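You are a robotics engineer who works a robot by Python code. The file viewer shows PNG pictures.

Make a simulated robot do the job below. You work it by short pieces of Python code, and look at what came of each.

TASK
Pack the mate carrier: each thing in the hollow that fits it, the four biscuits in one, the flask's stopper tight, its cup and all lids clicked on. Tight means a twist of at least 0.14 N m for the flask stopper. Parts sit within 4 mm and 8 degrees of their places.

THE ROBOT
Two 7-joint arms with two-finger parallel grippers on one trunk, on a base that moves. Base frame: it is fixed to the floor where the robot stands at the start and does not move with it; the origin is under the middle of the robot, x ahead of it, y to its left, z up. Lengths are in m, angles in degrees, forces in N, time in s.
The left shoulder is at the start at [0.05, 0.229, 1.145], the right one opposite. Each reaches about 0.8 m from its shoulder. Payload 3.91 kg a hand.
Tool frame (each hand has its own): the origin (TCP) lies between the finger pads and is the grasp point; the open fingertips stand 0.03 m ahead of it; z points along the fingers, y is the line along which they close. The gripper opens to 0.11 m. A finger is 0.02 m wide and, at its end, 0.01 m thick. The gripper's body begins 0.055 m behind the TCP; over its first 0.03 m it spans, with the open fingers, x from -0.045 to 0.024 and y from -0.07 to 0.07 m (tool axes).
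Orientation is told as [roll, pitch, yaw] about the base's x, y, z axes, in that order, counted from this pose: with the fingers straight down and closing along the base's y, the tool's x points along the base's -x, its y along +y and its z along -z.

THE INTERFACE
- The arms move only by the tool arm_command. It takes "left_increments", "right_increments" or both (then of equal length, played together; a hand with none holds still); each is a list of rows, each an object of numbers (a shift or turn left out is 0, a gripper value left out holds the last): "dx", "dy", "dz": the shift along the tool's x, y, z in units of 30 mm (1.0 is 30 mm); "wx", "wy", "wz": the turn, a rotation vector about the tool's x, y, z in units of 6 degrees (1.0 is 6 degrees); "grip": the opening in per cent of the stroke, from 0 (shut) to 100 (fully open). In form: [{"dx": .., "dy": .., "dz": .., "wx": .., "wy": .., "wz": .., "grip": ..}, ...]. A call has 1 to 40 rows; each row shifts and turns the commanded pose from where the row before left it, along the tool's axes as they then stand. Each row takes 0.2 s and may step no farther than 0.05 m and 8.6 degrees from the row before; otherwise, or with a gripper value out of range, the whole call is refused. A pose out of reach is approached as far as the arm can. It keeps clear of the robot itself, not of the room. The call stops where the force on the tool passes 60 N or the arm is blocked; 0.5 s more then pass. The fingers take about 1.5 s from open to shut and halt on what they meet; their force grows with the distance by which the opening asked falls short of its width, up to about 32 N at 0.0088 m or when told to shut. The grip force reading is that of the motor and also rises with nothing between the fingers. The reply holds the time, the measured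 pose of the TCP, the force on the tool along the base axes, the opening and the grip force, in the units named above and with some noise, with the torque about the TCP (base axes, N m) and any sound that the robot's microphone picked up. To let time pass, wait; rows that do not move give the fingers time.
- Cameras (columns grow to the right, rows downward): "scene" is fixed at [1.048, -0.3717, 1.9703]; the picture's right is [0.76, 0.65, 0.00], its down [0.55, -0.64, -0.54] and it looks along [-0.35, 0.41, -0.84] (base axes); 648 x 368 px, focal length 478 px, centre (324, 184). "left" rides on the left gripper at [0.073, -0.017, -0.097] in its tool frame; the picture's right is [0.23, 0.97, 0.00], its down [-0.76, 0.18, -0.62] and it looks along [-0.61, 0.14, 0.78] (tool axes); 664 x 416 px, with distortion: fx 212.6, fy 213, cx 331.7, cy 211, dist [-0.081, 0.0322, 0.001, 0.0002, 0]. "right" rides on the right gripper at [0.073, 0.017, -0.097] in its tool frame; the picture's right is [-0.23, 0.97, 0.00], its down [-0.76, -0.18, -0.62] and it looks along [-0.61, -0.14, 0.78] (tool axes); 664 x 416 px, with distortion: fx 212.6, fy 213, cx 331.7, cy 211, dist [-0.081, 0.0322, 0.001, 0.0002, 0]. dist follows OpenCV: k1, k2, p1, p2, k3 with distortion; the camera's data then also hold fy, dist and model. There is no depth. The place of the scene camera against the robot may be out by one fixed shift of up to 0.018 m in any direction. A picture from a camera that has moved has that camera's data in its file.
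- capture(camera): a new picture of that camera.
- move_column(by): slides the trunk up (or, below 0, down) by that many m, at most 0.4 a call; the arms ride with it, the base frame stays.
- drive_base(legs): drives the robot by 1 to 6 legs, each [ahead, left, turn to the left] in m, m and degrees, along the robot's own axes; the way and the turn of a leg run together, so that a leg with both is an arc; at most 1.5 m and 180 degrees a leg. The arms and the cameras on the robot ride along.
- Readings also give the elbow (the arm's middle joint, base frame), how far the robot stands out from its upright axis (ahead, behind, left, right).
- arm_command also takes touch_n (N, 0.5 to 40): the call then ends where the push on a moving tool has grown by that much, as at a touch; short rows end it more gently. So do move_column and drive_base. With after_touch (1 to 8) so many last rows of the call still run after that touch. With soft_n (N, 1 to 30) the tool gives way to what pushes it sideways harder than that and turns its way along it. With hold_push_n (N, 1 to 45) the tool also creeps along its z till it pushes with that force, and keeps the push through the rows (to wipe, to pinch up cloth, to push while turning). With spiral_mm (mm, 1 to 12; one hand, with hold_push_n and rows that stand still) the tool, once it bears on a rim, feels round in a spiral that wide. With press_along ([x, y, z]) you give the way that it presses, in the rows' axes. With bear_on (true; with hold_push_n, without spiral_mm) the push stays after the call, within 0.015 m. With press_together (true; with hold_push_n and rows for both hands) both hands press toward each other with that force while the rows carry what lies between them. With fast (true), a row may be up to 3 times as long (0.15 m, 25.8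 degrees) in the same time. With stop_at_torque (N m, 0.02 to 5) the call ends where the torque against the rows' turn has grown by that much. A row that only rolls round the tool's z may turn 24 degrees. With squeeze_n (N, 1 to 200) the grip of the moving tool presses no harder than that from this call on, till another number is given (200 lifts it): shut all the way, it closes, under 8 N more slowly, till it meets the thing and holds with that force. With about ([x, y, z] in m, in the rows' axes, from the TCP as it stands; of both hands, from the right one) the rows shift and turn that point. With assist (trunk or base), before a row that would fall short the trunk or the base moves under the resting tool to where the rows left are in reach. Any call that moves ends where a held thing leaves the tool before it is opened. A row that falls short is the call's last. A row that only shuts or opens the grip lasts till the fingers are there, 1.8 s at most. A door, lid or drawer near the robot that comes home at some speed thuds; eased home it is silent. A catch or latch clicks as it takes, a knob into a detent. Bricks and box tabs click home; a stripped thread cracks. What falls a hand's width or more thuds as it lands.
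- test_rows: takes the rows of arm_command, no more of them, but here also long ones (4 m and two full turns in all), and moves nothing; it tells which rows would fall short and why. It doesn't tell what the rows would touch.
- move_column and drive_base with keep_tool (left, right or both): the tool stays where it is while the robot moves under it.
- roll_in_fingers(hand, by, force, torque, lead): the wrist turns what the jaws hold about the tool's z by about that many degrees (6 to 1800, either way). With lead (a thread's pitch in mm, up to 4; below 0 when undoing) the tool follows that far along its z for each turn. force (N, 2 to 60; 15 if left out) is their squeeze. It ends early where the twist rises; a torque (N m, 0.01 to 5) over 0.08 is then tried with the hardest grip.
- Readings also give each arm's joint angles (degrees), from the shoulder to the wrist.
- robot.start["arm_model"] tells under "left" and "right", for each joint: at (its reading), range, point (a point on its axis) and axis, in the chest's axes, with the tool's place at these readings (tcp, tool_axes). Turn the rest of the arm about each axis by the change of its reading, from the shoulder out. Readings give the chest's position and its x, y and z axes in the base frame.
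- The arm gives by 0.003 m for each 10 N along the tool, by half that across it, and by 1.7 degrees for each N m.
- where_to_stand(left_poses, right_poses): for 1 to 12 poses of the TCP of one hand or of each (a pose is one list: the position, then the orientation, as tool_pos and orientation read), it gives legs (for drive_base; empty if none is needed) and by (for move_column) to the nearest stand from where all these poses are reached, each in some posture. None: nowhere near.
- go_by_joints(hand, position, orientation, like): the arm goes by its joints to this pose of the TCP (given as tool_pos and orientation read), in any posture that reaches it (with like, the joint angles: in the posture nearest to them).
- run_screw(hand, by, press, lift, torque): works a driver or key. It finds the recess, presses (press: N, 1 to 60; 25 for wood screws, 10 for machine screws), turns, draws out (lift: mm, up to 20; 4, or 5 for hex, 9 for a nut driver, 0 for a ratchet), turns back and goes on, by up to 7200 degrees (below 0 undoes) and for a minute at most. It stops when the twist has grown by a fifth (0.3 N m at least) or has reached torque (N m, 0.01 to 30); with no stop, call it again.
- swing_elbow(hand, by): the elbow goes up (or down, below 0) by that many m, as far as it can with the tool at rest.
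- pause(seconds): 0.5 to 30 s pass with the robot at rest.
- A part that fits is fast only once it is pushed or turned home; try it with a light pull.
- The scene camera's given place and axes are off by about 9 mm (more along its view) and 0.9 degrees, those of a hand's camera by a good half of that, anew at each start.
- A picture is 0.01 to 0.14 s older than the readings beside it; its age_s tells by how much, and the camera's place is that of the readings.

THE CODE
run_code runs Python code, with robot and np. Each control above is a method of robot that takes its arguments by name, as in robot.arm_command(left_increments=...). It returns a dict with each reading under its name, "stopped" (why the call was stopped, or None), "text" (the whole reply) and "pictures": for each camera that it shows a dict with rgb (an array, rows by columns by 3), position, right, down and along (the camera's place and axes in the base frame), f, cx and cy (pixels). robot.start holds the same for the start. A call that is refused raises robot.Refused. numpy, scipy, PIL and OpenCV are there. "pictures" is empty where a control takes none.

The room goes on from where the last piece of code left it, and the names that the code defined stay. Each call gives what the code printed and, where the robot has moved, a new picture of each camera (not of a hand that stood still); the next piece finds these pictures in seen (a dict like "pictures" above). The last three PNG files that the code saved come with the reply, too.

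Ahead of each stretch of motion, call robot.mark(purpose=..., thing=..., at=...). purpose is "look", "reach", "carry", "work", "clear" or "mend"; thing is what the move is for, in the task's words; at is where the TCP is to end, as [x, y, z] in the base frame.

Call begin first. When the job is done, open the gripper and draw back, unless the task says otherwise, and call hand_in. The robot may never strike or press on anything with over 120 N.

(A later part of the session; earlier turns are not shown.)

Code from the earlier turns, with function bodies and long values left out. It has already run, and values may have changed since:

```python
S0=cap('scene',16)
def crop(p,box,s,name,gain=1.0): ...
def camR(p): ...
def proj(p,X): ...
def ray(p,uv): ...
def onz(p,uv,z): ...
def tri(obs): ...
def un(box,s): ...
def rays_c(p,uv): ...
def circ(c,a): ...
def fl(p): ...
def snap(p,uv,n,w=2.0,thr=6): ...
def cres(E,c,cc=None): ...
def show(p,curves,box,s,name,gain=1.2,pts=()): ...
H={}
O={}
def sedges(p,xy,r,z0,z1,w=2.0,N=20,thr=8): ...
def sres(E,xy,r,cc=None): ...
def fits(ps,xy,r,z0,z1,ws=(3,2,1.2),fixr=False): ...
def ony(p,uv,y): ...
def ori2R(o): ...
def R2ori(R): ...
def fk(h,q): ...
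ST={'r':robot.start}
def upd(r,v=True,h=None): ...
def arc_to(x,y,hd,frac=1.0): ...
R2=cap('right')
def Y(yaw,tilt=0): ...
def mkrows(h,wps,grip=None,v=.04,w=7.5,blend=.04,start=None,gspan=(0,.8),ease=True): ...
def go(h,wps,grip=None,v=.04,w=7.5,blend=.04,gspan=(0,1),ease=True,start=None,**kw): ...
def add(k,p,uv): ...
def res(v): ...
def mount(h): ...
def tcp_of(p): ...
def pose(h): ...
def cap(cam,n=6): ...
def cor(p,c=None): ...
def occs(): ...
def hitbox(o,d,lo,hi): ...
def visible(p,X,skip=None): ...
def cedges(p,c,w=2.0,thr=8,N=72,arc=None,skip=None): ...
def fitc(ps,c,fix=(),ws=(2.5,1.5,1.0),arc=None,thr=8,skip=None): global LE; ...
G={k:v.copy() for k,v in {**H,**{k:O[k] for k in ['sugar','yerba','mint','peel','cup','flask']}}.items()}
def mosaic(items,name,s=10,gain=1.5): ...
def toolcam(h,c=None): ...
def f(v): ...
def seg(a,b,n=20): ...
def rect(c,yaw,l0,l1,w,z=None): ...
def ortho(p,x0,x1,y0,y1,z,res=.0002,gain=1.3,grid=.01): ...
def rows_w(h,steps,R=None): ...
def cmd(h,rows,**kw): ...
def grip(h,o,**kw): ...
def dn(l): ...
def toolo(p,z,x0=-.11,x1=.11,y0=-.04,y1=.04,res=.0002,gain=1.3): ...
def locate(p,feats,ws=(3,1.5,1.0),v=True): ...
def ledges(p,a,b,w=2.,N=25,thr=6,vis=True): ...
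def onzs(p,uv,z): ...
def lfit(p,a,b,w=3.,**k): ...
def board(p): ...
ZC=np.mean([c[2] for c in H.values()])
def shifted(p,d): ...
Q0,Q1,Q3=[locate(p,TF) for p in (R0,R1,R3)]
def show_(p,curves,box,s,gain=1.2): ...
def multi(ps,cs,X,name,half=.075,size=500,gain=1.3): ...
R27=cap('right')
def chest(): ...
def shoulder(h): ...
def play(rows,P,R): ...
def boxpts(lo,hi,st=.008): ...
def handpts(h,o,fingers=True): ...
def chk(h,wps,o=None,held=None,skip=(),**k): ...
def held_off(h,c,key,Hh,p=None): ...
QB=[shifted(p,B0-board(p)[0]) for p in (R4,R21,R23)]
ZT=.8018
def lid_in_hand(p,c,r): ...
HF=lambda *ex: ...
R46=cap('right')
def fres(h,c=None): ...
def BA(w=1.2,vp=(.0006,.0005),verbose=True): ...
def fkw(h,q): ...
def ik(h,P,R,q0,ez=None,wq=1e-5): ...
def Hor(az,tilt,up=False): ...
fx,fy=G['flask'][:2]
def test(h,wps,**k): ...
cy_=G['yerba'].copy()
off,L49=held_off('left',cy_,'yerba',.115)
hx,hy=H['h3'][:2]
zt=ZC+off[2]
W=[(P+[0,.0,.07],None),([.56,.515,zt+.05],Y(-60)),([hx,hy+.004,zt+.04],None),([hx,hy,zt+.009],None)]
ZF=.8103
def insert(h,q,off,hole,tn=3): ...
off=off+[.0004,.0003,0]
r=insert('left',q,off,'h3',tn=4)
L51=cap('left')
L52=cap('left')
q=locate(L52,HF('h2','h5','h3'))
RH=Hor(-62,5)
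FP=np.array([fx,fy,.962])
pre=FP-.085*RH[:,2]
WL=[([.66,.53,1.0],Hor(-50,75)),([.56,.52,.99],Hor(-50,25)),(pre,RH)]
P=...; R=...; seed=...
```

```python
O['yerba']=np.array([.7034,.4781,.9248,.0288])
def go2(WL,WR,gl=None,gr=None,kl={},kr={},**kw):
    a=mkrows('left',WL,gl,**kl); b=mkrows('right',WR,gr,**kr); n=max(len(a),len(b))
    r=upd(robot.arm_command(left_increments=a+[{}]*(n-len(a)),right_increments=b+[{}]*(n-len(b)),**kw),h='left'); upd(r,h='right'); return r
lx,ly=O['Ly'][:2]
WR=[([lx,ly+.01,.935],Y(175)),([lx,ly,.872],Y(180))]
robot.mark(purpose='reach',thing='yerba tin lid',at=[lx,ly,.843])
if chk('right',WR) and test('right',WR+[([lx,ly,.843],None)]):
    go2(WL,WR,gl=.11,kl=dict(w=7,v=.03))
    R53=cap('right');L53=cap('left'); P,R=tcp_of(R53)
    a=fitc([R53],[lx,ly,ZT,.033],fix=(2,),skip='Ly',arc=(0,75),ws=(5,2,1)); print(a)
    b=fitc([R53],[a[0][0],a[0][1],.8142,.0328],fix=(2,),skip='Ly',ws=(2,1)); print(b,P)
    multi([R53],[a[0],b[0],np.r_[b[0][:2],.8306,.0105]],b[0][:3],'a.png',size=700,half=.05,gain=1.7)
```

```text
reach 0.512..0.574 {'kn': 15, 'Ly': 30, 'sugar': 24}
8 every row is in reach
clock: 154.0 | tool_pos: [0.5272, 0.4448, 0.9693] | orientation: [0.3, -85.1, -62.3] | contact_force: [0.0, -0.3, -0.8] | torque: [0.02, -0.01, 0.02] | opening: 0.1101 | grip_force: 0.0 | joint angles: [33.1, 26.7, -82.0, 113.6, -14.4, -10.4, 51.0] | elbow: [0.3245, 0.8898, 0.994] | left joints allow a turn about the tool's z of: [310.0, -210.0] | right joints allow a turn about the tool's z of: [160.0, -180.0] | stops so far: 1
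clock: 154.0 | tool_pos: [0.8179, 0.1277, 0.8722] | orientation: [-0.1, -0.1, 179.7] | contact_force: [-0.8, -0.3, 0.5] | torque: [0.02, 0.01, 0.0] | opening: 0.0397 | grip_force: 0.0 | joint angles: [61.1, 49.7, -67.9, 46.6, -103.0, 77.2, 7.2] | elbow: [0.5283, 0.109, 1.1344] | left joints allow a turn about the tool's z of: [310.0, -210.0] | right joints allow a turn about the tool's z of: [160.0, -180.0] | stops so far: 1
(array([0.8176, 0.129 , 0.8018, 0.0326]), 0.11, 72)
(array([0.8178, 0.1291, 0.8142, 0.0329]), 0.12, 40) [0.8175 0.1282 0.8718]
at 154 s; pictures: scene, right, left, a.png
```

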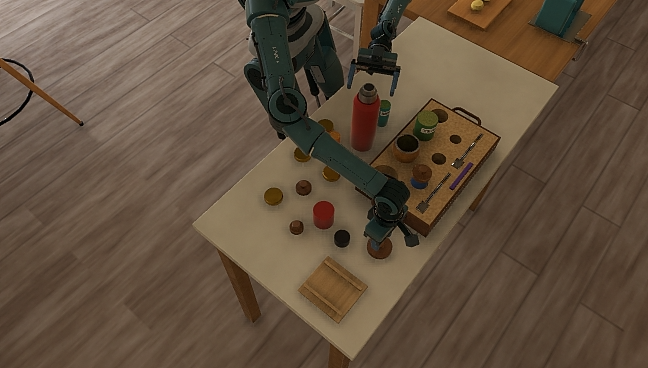

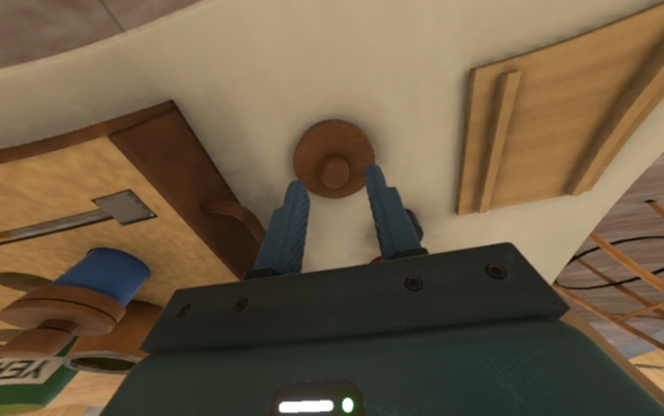

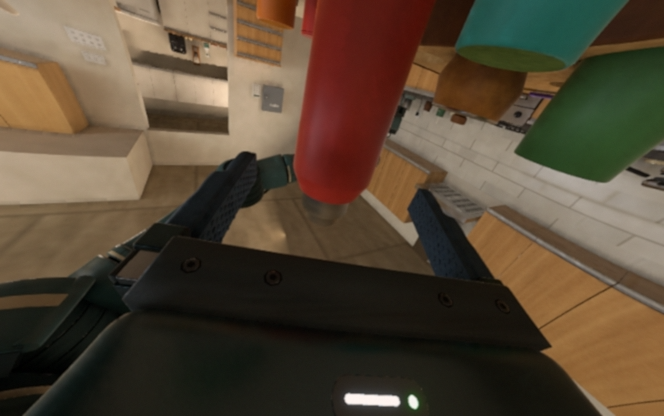

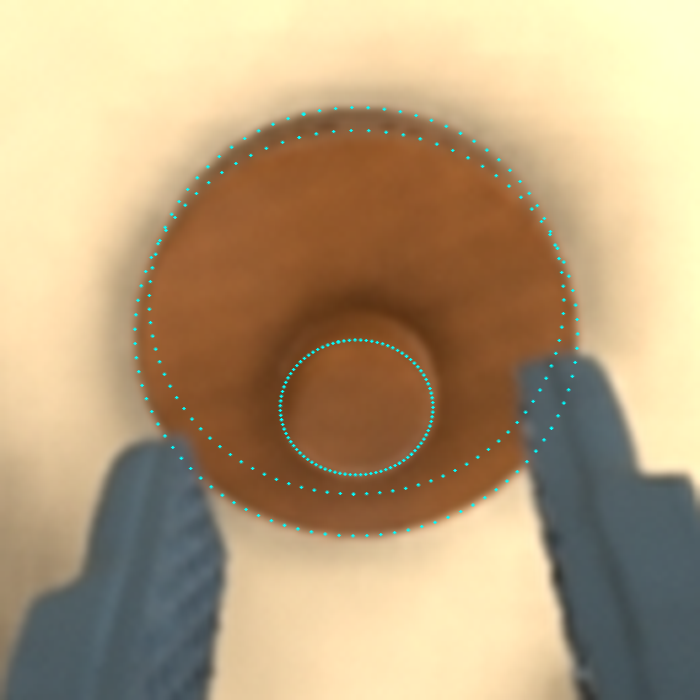

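```python
def armchk(h,W,**k):
    seed=np.array(ST['r'][h+'_joint angles']); m=9; c=O['flask']
    for P,R in play(mkrows(h,W,**k),*pose(h)):
        seed,e,el=ik(h,P,R,seed); J=fkw(h,seed)[2]
        for X,r in ((seg(J[1],J[3]),.06),(J[3:4],.08),(seg(J[3],J[5]),.045),(J[5:6],.06)):
            a=np.maximum(np.hypot(X[:,0]-c[0],X[:,1]-c[1])-.028,0); m=min(m,(np.hypot(a,np.maximum(X[:,2]-c[2],0))-r).min())
    print('arm-flask clearance %.3f'%m,seed.round(0),el); return m>.02
go('right',[([.8177,.129,.843],Y(180))],v=.015)
r=grip('right',0,squeeze_n=30)
R54=cap('right'); off,c=lid_in_hand(R54,b[0],.0328)
O.pop('Ly'); P,R=pose('right'); hx,hy,hz=O['yerba'][:3]; zt=hz+off[2]
W=[(P+[0,0,.07],None),([.78,.25,zt+.035],Y(180)),([hx+.003,hy-.01,zt+.035],Y(180)),([hx,hy,zt+.025],None),([hx,hy,zt+.009],None)]
robot.mark(purpose='carry',thing='yerba tin lid',at=[hx,hy,zt-.009])
if chk('right',W,held=(.033,off[2]),blend=.03) and armchk('right',W) and test('right',W) and .018<r['right_opening']<.026:
    go('right',W,blend=.03,v=.04)
    R55=cap('right'); q=locate(R55,HF('h2','h5','h3'))
    P,R=tcp_of(q); b=P+R@off; print(b,O['yerba'])
    multi([cap('left'),q],[np.r_[b,.0328],np.r_[O['yerba'][:3],.03],H['h3']],b,'b.png',size=700,half=.05)
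```

```text
clock: 155.4 | tool_pos: [0.8178, 0.13, 0.8436] | orientation: [-0.1, -0.2, -179.8] | contact_force: [0.0, 0.6, -0.7] | torque: [-0.01, 0.0, -0.02] | opening: 0.0397 | grip_force: 0.0 | joint angles: [59.3, 46.6, -68.1, 41.0, -102.8, 73.9, 4.3] | elbow: [0.5328, 0.1274, 1.1205] | right joints allow a turn about the tool's z of: [170.0, -170.0] | stops so far: 1
  rows 5 err mm [-0.3 -1.5 -0.4] deg [0.1  0.22 0.28]
clock: 156.2 | tool_pos: [0.8179, 0.1301, 0.8438] | orientation: [-0.1, -0.1, -179.8] | contact_force: [0.1, 1.0, -0.3] | mean force: [0.07, 0.09, 0.15] | torque: [0.0, 0.02, 0.02] | opening: 0.0201 | grip_force: 31.8 | joint angles: [59.4, 46.6, -68.1, 41.1, -102.9, 73.9, 4.3] | elbow: [0.5328, 0.1274, 1.1205] | right joints allow a turn about the tool's z of: [170.0, -170.0] | stops so far: 1
  cam-tcp [0.8175 0.1275 0.8429] [  -0.07   -0.19 -179.71]
lid bottom in tool [-0.0005  0.      0.0424] 0.25511078133282683
reach 0.450..0.583 {'gourd': 35, 'sugar': 38, 'yerba': 9, 'carrier': 34}
arm-flask clearance 0.096 [  76.   32.  -82.   91. -102.   90.   70.] [0.5842 0.202  1.1678]
15 every row is in reach
clock: 159.6 | tool_pos: [0.7025, 0.4776, 0.9766] | orientation: [0.2, 0.4, -179.9] | contact_force: [0.3, 0.3, 0.0] | torque: [0.01, 0.01, -0.01] | opening: 0.0201 | grip_force: 32.0 | joint angles: [68.3, 30.3, -71.2, 90.9, -109.0, 97.5, 68.3] | elbow: [0.5772, 0.2098, 1.1328] | right joints allow a turn about the tool's z of: [110.0, -240.0] | stops so far: 1
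  rows 15 err mm [-0.5  1.7 -1.3] deg [-0.24 -0.21  0.16]
located by {'h1': 26, 'h4': 60, 'h6': 40, 'h7': 60} shift mm [-0.22 -1.17  0.25] tcp [0.7027 0.4786 0.9751] [   0.26    0.21 -179.86] res 0.22
[0.7023 0.4784 0.9327] [0.7034 0.4781 0.9248 0.0288]
at 160 s; pictures: scene, right, b.png
```

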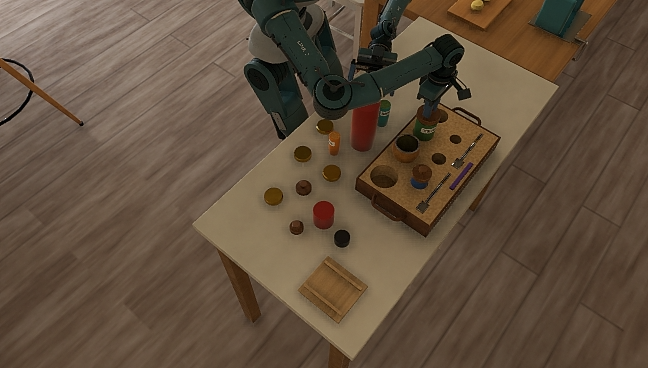

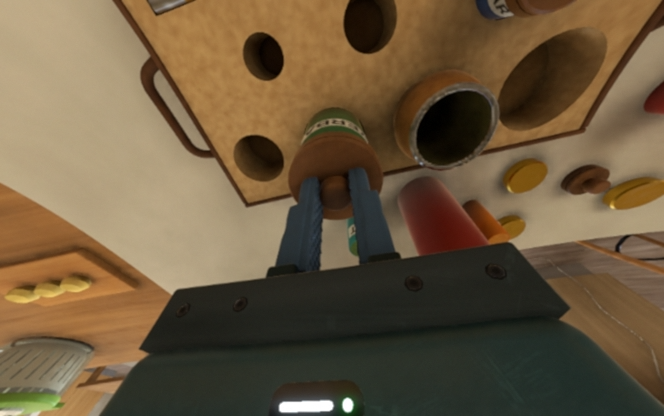

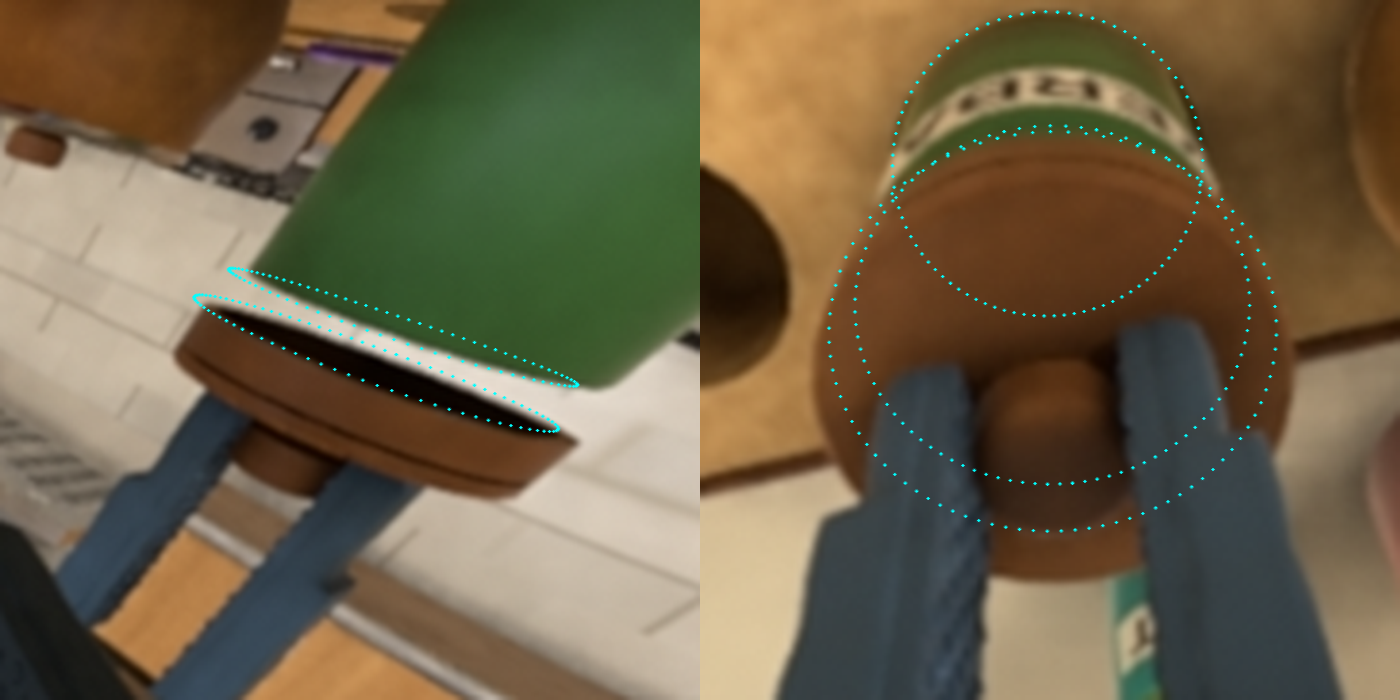

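```python
def lid_on(q,off,top,ex,name,F=20):
    P,R=tcp_of(q); b=P+R@off; d=top[:2]-b[:2]; a=(b[2]-top[2]-.0015)/3
    r=cmd('right',rows_w('right',[[d[0]*.6,d[1]*.6,-a],[d[0]*.4,d[1]*.4,-a],[0,0,-a]]+dn([1,1,1,1.5,1.5]+[1]*9)),touch_n=3)
    q=locate(cap('right'),HF(*ex)); P,R=tcp_of(q); e=(P+R@off-top[:3])*1000; print('depth',e)
    if e[2]>-5.5: return False
    robot.mark(purpose='work',thing=name,at=(P-[0,0,.001]).tolist())
    r=cmd('right',[{}]*6,hold_push_n=F)
    q=locate(cap('right'),HF(*ex)); P0,R=tcp_of(q); print('depth',(P0+R@off-top[:3])*1000)
    if 'snap' not in r['text']: return False
    r=cmd('right',rows_w('right',dn([-6,-6,-4]))+[{}]*3)
    global LP; LP=cap('right'); q=locate(LP,HF(*ex)); P,R=tcp_of(q); print('lifted',(P-P0)*1000); return P-P0
up=lid_on(q,off,O['yerba'],('h2','h5','h3'),'yerba tin lid')
multi([cap('left'),cap('right')],[],b,'b.png',size=700,half=.05)
```

```text
clock: 163.2 | tool_pos: [0.7031, 0.4795, 0.9608] | orientation: [0.2, 0.3, -179.8] | contact_force: [0.1, -0.4, 0.9] | torque: [0.0, 0.0, 0.03] | opening: 0.0201 | grip_force: 31.9 | joint angles: [66.9, 30.0, -72.0, 89.8, -110.3, 95.7, 67.6] | elbow: [0.5701, 0.2098, 1.1259] | right joints allow a turn about the tool's z of: [110.0, -240.0] | stops so far: 1 | stopped in row 16 (right hand): the force on the tool changed by as much as was asked; the commanded pose now lies on the row's line, as far along as the tool got
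  cam-tcp [0.7048 0.48   0.9583] [   0.3     0.36 -179.71]
located by {'h1': 18, 'h4': 60, 'h6': 39, 'h7': 60} shift mm [-1.22 -1.31  0.6 ] tcp [0.7036 0.4788 0.9589] [   0.31    0.34 -179.77] res 0.32
depth [-0.0448  0.4195 -8.3074]
clock: 164.6 | tool_pos: [0.7036, 0.4799, 0.9577] | orientation: [0.1, 0.5, -180.0] | contact_force: [-3.1, -3.2, 19.2] | mean force: [-1.81, -2.64, 15.45] | torque: [-0.11, 0.08, -0.01] | opening: 0.0201 | grip_force: 31.9 | joint angles: [66.7, 29.9, -72.1, 89.4, -110.6, 95.2, 67.4] | elbow: [0.5771, 0.2108, 1.1261] | right joints allow a turn about the tool's z of: [120.0, -240.0] | heard: snap | stops so far: 1
  cam-tcp [0.7039 0.4797 0.9565] [   0.21    0.53 -179.83]
located by {'h1': 19, 'h4': 60, 'h6': 40, 'h7': 60} shift mm [ 0.25 -0.65  0.76] tcp [0.7042 0.4791 0.9572] [   0.2     0.52 -179.85] res 0.28
depth [ 0.6869  0.8364 -9.9424]
clock: 165.9 | tool_pos: [0.7041, 0.4797, 0.9652] | orientation: [0.2, 0.2, -180.0] | contact_force: [0.7, -0.4, -2.3] | mean force: [-0.13, 0.06, -2.17] | torque: [0.01, 0.0, 0.04] | opening: 0.0201 | grip_force: 32.3 | joint angles: [67.3, 30.1, -71.8, 90.0, -110.0, 96.1, 67.7] | elbow: [0.5746, 0.2086, 1.1302] | right joints allow a turn about the tool's z of: [110.0, -240.0] | stops so far: 1
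  cam-tcp [0.7036 0.4799 0.9634] [   0.22    0.33 -179.85]
located by {'h1': 21, 'h4': 60, 'h6': 40, 'h7': 60} shift mm [ 0.42 -1.39 -0.64] tcp [0.704  0.4785 0.9628] [   0.24    0.32 -179.87] res 0.26
lifted [-0.1656 -0.5824  5.5462]
at 166 s; pictures: scene, right, b.png
```

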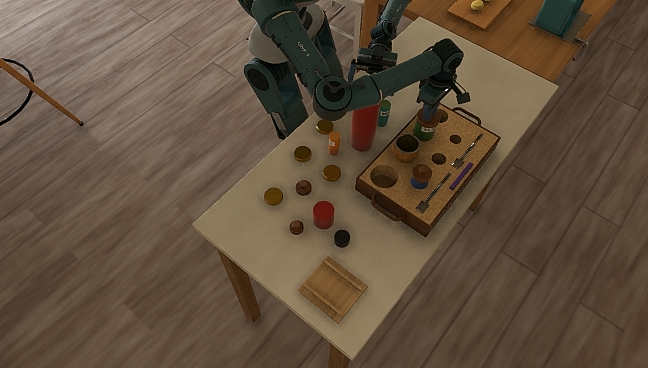

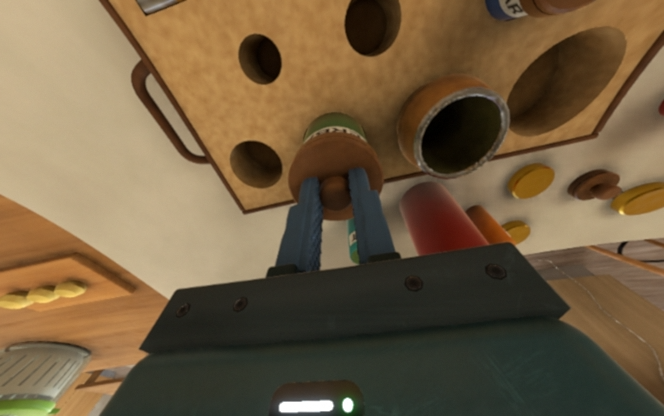

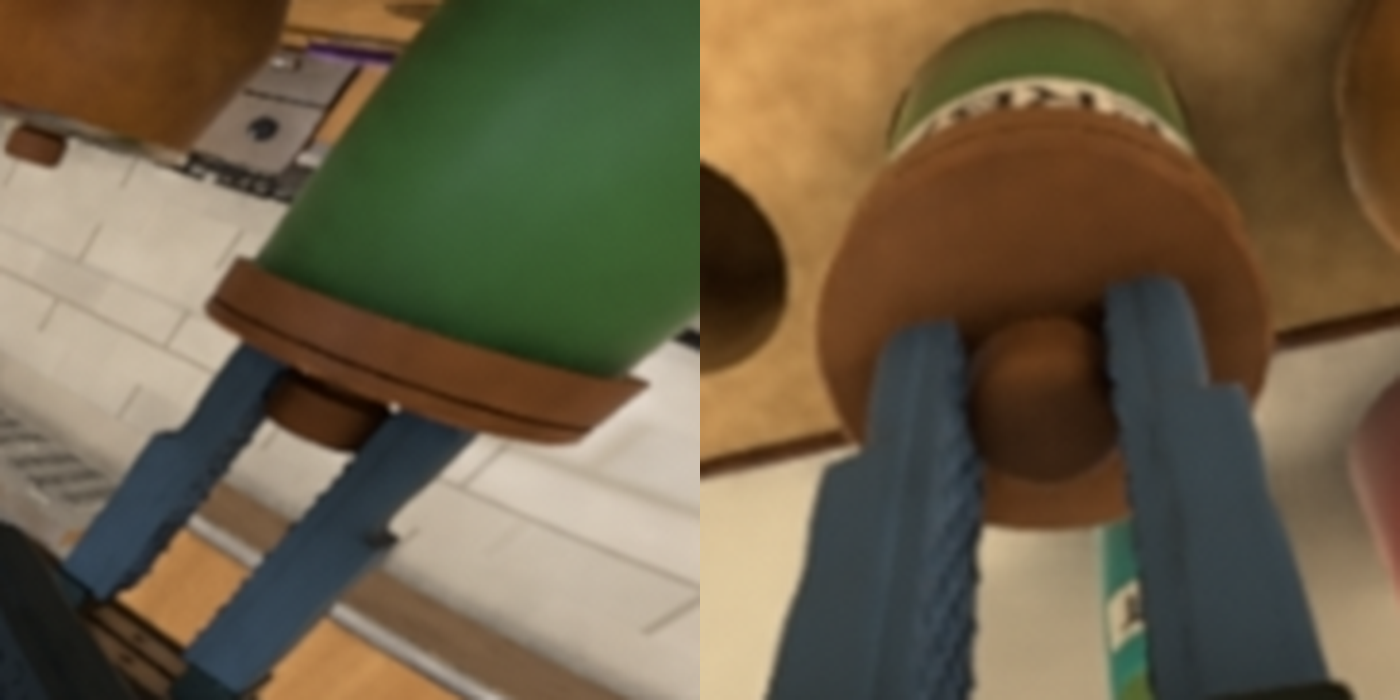

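```python
def lid_off(up,name,rise=.035):
    cmd('right',rows_w('right',dn([up[2]*1000*.5,up[2]*1000*.25,up[2]*1000*.15])))
    P,R=pose('right'); robot.mark(purpose='clear',thing=name,at=(P+[0,0,rise]).tolist())
    cmd('right',[{'grip':36.}]+rows_w('right',dn([-rise*200,-rise*350,-rise*300,-rise*150])))
lid_off(up,'yerba tin lid')
O['yerba']=np.r_[H['h3'][:2],.944,.033]
Q46=locate(R46,{k:G[k] for k in('h1','h6','h7','cup')}); Q27=locate(R27,{'cup':G['cup']})
ps=[dict(p,occ=[]) for p in QB+[Q46,S0]]
a=fitc(ps,[.729,.077,.824,.02],arc=(180,85)); print('top',a)
b=fitc(ps,[.729,.077,ZT,.02],arc=(0,70)); print('foot',b)
multi(ps[1:4],[a[0],b[0]],a[0][:3],'a.png',size=500,half=.04,gain=2)
Q2=locate(R2,{k:G[k] for k in G})
cs=[[fx,fy,z,r] for z,r in [(.988,.0368),(1.002,.029),(1.002,.0252),(1.020,.0252),(1.020,.0172),(1.038,.0172),(1.038,.0132)]]
multi([Q1,Q2,S0],cs,[fx,fy,1.02],'b.png',size=520,half=.05)
multi([Q1,Q2,L53],[],[fx,fy,1.02],'c.png',size=520,half=.05)
```

```text
clock: 166.6 | tool_pos: [0.7052, 0.4789, 0.9589] | orientation: [0.1, 0.2, -179.9] | contact_force: [0.8, 0.0, -2.2] | torque: [-0.02, -0.02, 0.02] | opening: 0.0201 | grip_force: 32.4 | joint angles: [66.9, 30.0, -72.1, 89.6, -110.3, 95.5, 67.5] | elbow: [0.5731, 0.2135, 1.1279] | right joints allow a turn about the tool's z of: [110.0, -240.0] | stops so far: 1
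  cam-tcp [0.705  0.4783 0.9577] [   0.22    0.35 -179.83]
clock: 168.4 | tool_pos: [0.705, 0.4788, 0.9945] | orientation: [0.1, 0.3, -180.0] | contact_force: [-0.4, -0.3, 0.1] | torque: [0.01, 0.02, 0.02] | opening: 0.0393 | grip_force: 0.1 | joint angles: [69.9, 30.2, -70.3, 91.0, -107.7, 99.3, 68.4] | elbow: [0.5793, 0.2125, 1.1413] | right joints allow a turn about the tool's z of: [110.0, -240.0] | stops so far: 1
  cam-tcp [0.7047 0.4791 0.9927] [   0.14    0.31 -179.91]
located by {'h1': 32, 'h6': 53, 'h7': 60, 'cup': 47} shift mm [ 0.19  0.48 -0.97] tcp [0.7992 0.2593 0.9674] [ -0.12   0.13 159.97] res 0.29
located by {'cup': 54} shift mm [-0.84  0.38 -2.65] tcp [ 0.6093 -0.0724  0.9375] [  -0.25   -0.21 -179.76] res 0.79
top (array([0.7291, 0.0801, 0.8227, 0.0209]), 0.12, 230)
foot (array([0.7289, 0.0801, 0.8013, 0.0211]), 0.12, 359)
located by {'h1': 21, 'h2': 60, 'h3': 56, 'h4': 40, 'h5': 60, 'h6': 60, 'yerba': 51, 'mint': 56, 'peel': 39, 'flask': 44} shift mm [ 0.1   0.04 -0.59] tcp [0.4346 0.5872 1.2047] [ 0.14 -0.03 45.09] res 0.31
at 168 s; pictures: scene, right, a.png, b.png, c.png
```

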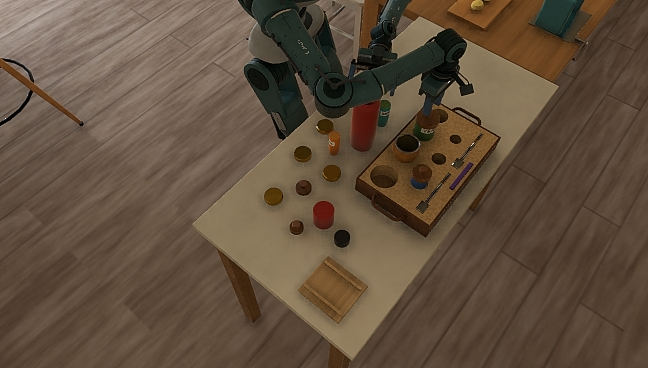

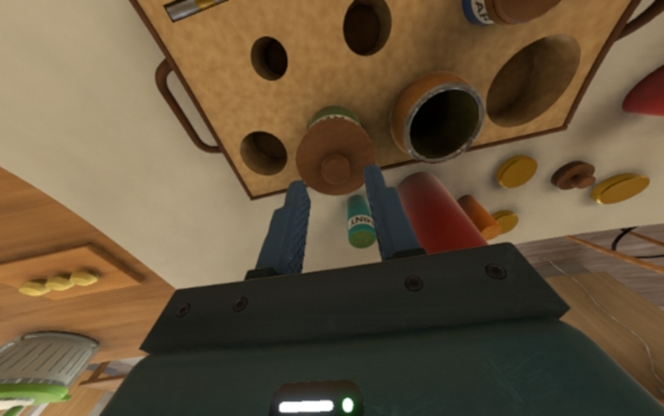

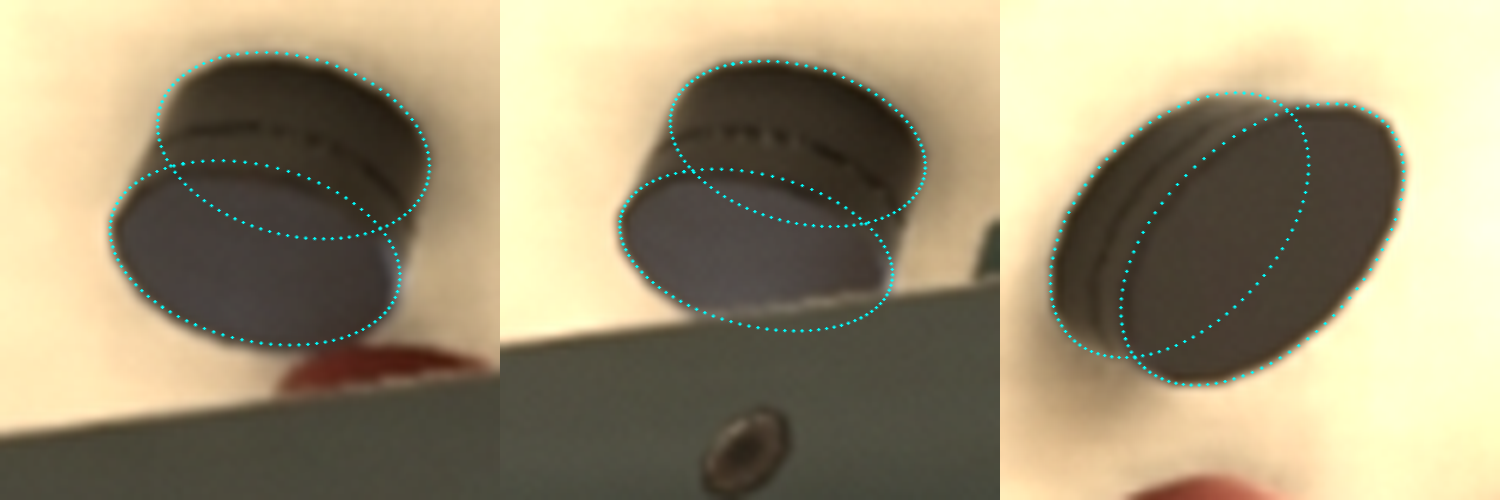

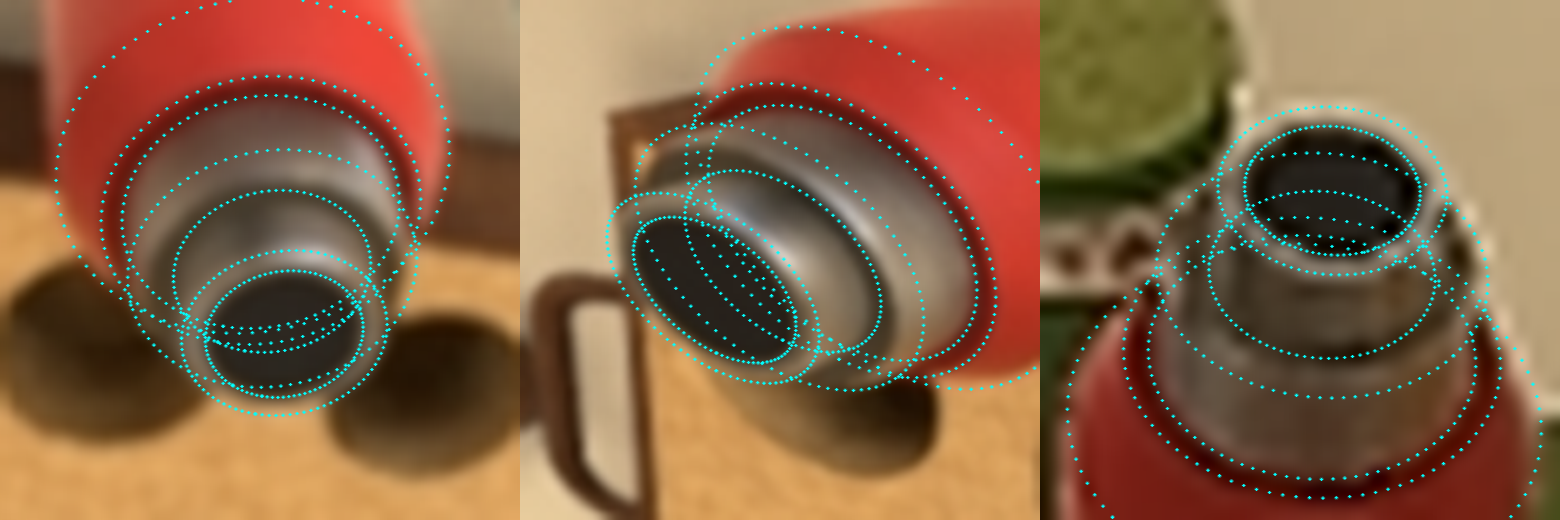

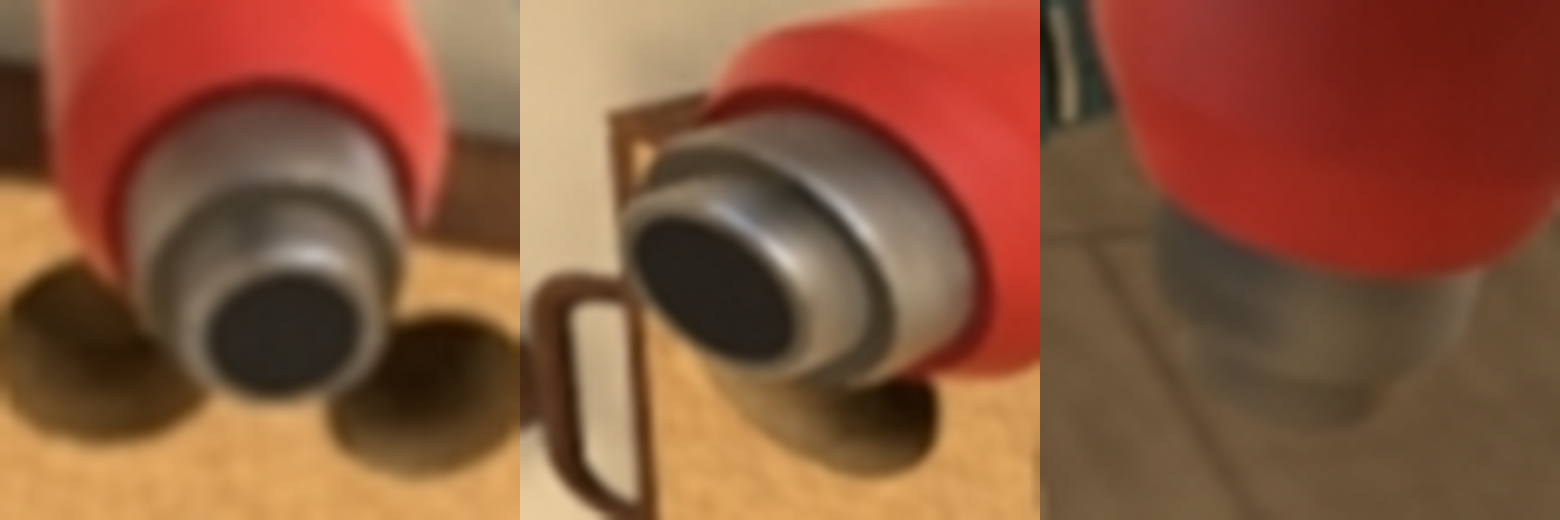

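```python
O['stop']=np.array([.729,.0801,.8235,.021]); O['flask']=G['flask'].copy(); O['cup']=G['cup'].copy(); O['mint']=G['mint'].copy(); O['peel']=G['peel'].copy()
sx,sy=O['stop'][:2]
WR=[([.715,.27,.985],Y(-110)),([sx,sy+.015,.93],Y(-52)),([sx,sy,.868],Y(-45))]
WL=[(FP,RH)]
robot.mark(purpose='reach',thing='flask stopper',at=[sx,sy,.8335])
chk('right',[([sx,sy,.8335],None)],o=.058,start=(np.array([sx,sy,.868]),Y(-45)))
if chk('right',WR,o=.058) and test('right',WR) and chk('left',WL):
    go2(WL,WR,gr=.058,kl=dict(v=.01),kr=dict(w=8))
    R56=cap('right');L56=cap('left'); P,R=tcp_of(R56)
    a=fitc([R56],[sx,sy,ZT,.021],fix=(2,),skip='stop',arc=(0,75),ws=(5,2,1)); print(a)
    b=fitc([R56],[a[0][0],a[0][1],.823,.021],fix=(2,),skip='stop',ws=(2,1),arc=(180,90)); print(b,P)
    v=fits([L56],[fx,fy],.0368,.89,.935,ws=(8,3,1.5),fixr=True); P,R=tcp_of(L56); print(v,R.T@(np.r_[v[0][:2],P[2]]-P))
    show(L56,[[v[0][0],v[0][1],z,.0368] for z in (.89,.91,.935,.985)],(150,0,500,280),3,'a.png',1.5)
```

```text
reach 0.515..0.527 {'cup': 22, 'stop': 6}
reach 0.423..0.514 {'cup': 20, 'stop': 18, 'yerba': 18}
22 every row is in reach
reach 0.368..0.427 {'mint': 24, 'flask': 15}
clock: 172.9 | tool_pos: [0.5667, 0.3698, 0.9616] | orientation: [0.0, -85.1, -61.9] | contact_force: [0.7, 0.0, 0.1] | torque: [0.0, -0.04, -0.03] | opening: 0.1101 | grip_force: 0.0 | joint angles: [35.8, 11.0, -82.6, 98.3, -12.8, -10.9, 50.0] | elbow: [0.3672, 0.8171, 0.9807] | left joints allow a turn about the tool's z of: [320.0, -160.0] | right joints allow a turn about the tool's z of: [290.0, -50.0] | stops so far: 1
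clock: 172.9 | tool_pos: [0.7274, 0.0794, 0.8679] | orientation: [0.1, 0.2, -45.4] | contact_force: [-0.6, -0.2, -0.5] | torque: [0.01, 0.01, -0.04] | opening: 0.0579 | grip_force: 0.0 | joint angles: [53.7, 70.6, -73.3, 72.7, -95.7, 69.7, -121.2] | elbow: [0.4512, 0.0318, 1.1633] | left joints allow a turn about the tool's z of: [320.0, -160.0] | right joints allow a turn about the tool's z of: [290.0, -50.0] | stops so far: 1
(array([0.7286, 0.0809, 0.8018, 0.0203]), 0.13, 72)
(array([0.7291, 0.08  , 0.823 , 0.021 ]), 0.12, 72) [0.728  0.0801 0.8669]
(array([0.5646, 0.3715, 0.0368]), 0.24, 41) [ 0.0003  0.0001 -0.0029]
at 173 s; pictures: scene, right, left, a.png
```

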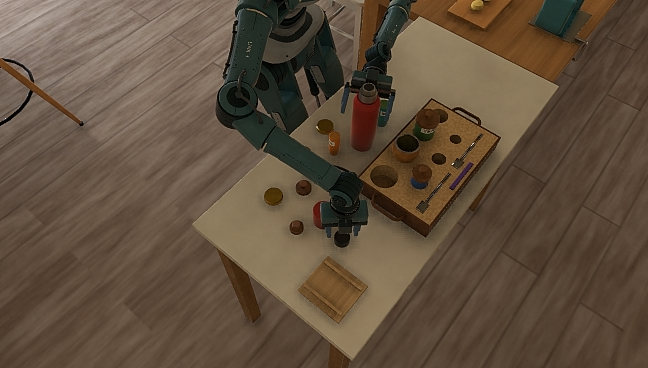

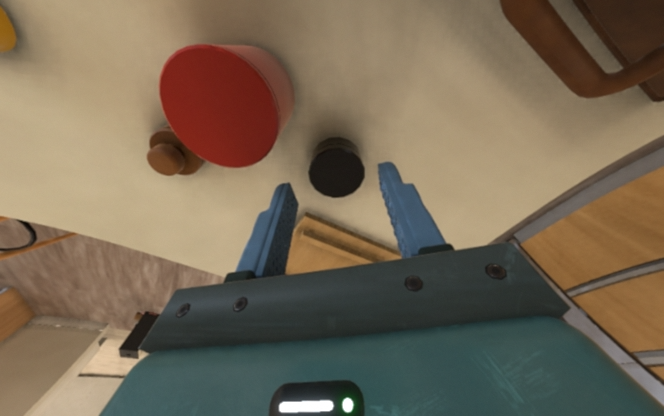

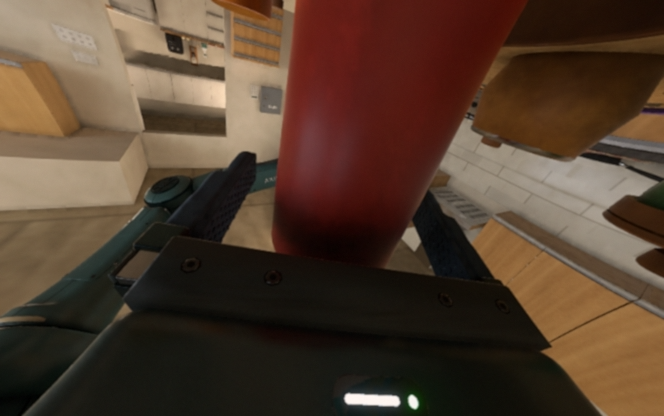

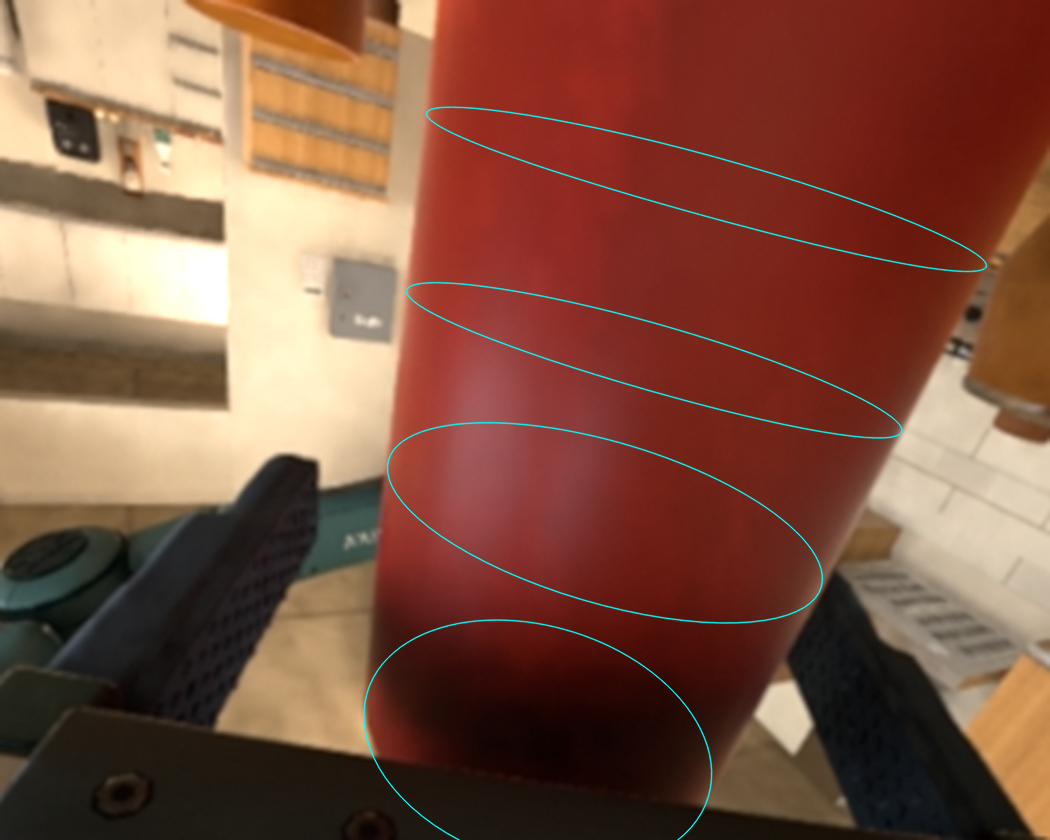

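```python
go('right',[([.729,.0802,.8335],Y(-45))],v=.015)
r=upd(robot.arm_command(left_increments=[{'grip':0}],right_increments=[{'grip':0}],squeeze_n=200))
R57=cap('right'); P,R=tcp_of(R57)
b=fitc([dict(R57,occ=[])],[P[0],P[1],.823,.0208],fix=(3,),ws=(3,2,1)); print(b,R.T@(b[0][:3]-P))
b2=fitc([dict(R57,occ=[])],[P[0],P[1],.823,.0208],fix=(2,),ws=(3,2,1)); print(b2,R.T@(b2[0][:3]-P))
a=fitc([dict(R57,occ=[])],[P[0],P[1],ZT,.0208],fix=(2,3),arc=(0,70)); print(a,R.T@(a[0][:3]-P))
multi([R57],[a[0],b[0]],b[0][:3],'a.png',size=700,half=.04,gain=2)
O.pop('stop'); off=np.array([0,0,.0315]); zt=1.038+off[2]
W=[(P+[0,0,.07],None),([.63,.26,zt+.05],Y(15)),([fx,fy,zt+.05],Y(45)),([fx,fy,zt+.035],None)]
print(chk('right',W,held=(.021,off[2]),blend=.03),armchk('right',W),test('right',W))
```

```text
clock: 174.2 | tool_pos: [0.7284, 0.0814, 0.835] | orientation: [0.2, -0.2, -44.8] | contact_force: [0.0, 0.7, -0.4] | torque: [-0.01, 0.0, -0.02] | opening: 0.0579 | grip_force: 0.1 | joint angles: [51.0, 67.7, -74.1, 68.9, -96.3, 65.6, -122.4] | elbow: [0.4591, 0.0427, 1.1507] | right joints allow a turn about the tool's z of: [290.0, -50.0] | stops so far: 1
  rows 5 err mm [-2.1  0.9  1.5] deg [-0.04 -0.12  0.21]
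clock: 175.6
left_tool_pos: [0.5669, 0.37, 0.9617]
left_orientation: [-0.6, -85.1, -61.5]
left_contact_force: [1.2, 0.0, 0.3]
left_mean force: [0.14, 0.27, -0.09]
left_torque: [-0.03, 0.02, 0.01]
left_opening: 0.0731
left_grip_force: 31.8
left_joint angles: [35.8, 11.0, -82.6, 98.3, -12.8, -10.9, 50.0]
left_elbow: [0.3672, 0.8171, 0.9807]
right_tool_pos: [0.7289, 0.0811, 0.8352]
right_orientation: [0.0, -0.1, -44.8]
right_contact_force: [0.7, -0.5, 0.0]
right_mean force: [-0.23, -0.02, -0.11]
right_torque: [-0.01, 0.02, 0.0]
right_opening: 0.0417
right_grip_force: 31.9
right_joint angles: [51.1, 67.5, -74.1, 68.5, -96.3, 65.7, -122.6]
right_elbow: [0.4583, 0.0446, 1.1497]
left joints allow a turn about the tool's z of: [320.0, -160.0]
right joints allow a turn about the tool's z of: [290.0, -50.0]
trunk travel left (down, up): [-0.451, 0.052]
robot x, y, heading: [0.1961, 0.5042, 11.9]
stands out: [0.493, 0.295, 0.32, 0.577]
chest position: [0.1939, 0.5039, 1.2312]
chest axes: [[0.9774, 0.2113, 0.0], [-0.2113, 0.9774, 0.0], [0.0, 0.0, 1.0]]
stops so far: 1
(array([0.7292, 0.081 , 0.8242, 0.0208]), 0.1, 42) [0.0002 0.0001 0.0095]
(array([0.7298, 0.0803, 0.823 , 0.021 ]), 0.09, 41) [-0.0007 -0.      0.0107]
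(array([0.7294, 0.0808, 0.8018, 0.0208]), 0.13, 56) [0.     0.0001 0.0319]
reach 0.291..0.525 {'cup': 22, 'flask': 35}
arm-flask clearance 0.189 [  77.   56.  -61.  131.  -84.  108. -139.] [0.5267 0.0887 1.1976]
17 every row is in reach
True True True
at 176 s; pictures: scene, right, left, a.png
```

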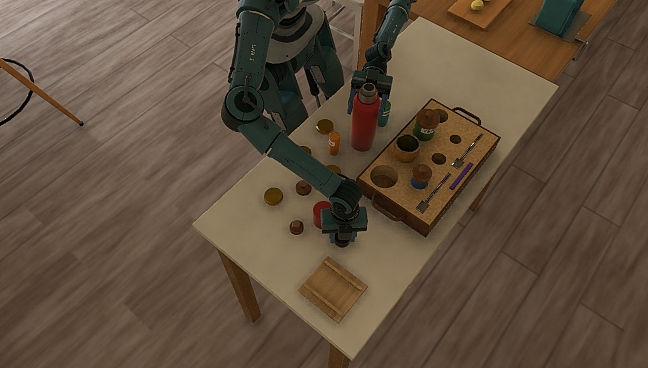

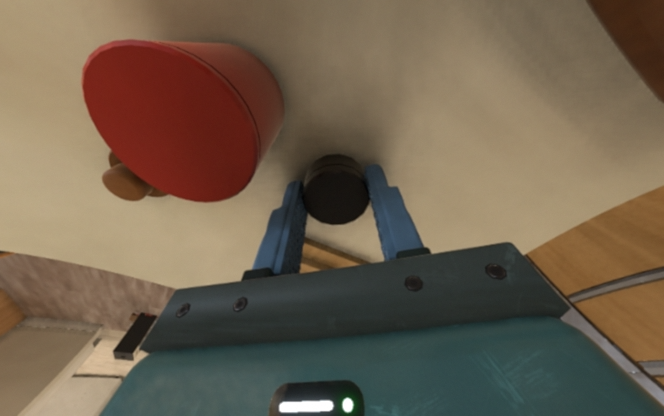

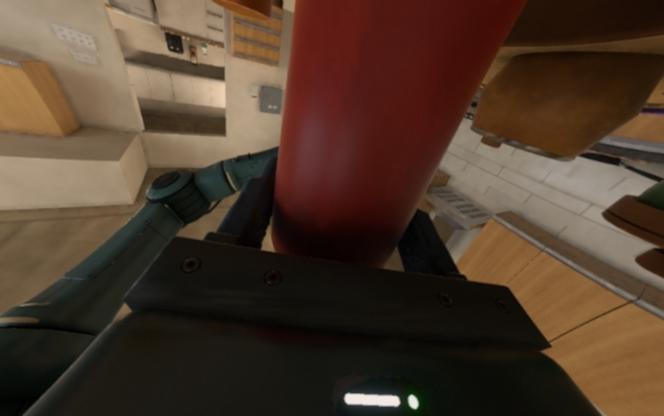

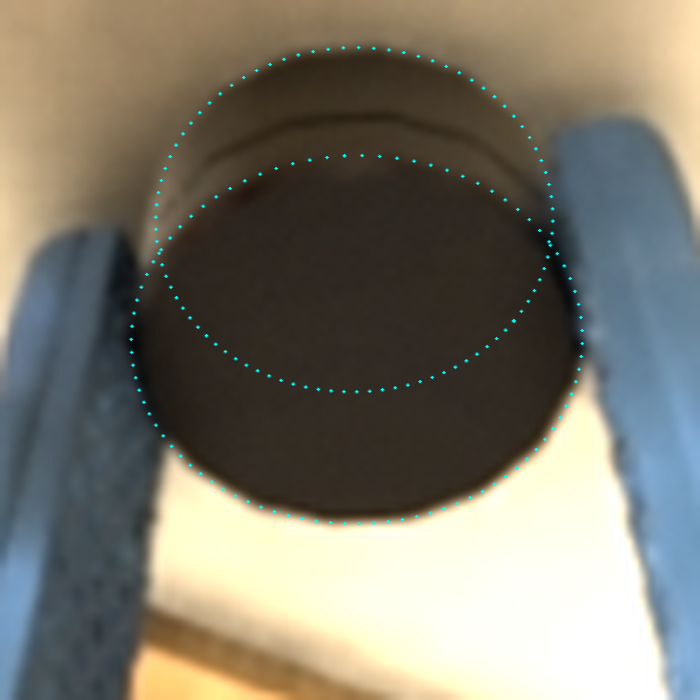

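```python
off=np.array([0.0001,0.0001,.032])
robot.mark(purpose='carry',thing='flask stopper',at=[fx,fy,1.058])
W=[(P+[0,0,.07],None),([.63,.26,zt+.042],Y(15)),([fx,fy,zt+.04],Y(45))]
go('right',W,blend=.03,w=8)
R58=cap('right'); S58=cap('scene'); P,R=tcp_of(R58)
cs=[[fx,fy,z,r] for z,r in [(1.001,.029),(1.001,.0243),(1.023,.0243),(1.023,.0175),(1.038,.0132)]]
multi([R58,S58],cs,[fx,fy,1.04],'a.png',size=750,half=.05)
```

```text
clock: 179.3 | tool_pos: [0.5663, 0.3719, 1.1123] | orientation: [0.1, -0.1, 44.7] | contact_force: [0.7, -0.3, 0.8] | torque: [0.0, 0.01, -0.01] | opening: 0.0417 | grip_force: 31.7 | joint angles: [83.4, 57.1, -67.4, 129.8, -81.5, 105.3, -139.5] | elbow: [0.5231, 0.0867, 1.2174] | right joints allow a turn about the tool's z of: [310.0, -30.0] | stops so far: 1
  rows 16 err mm [1.6 0.1 0.5] deg [-0.01  0.13 -0.17]
at 179 s; pictures: scene, right, a.png
```

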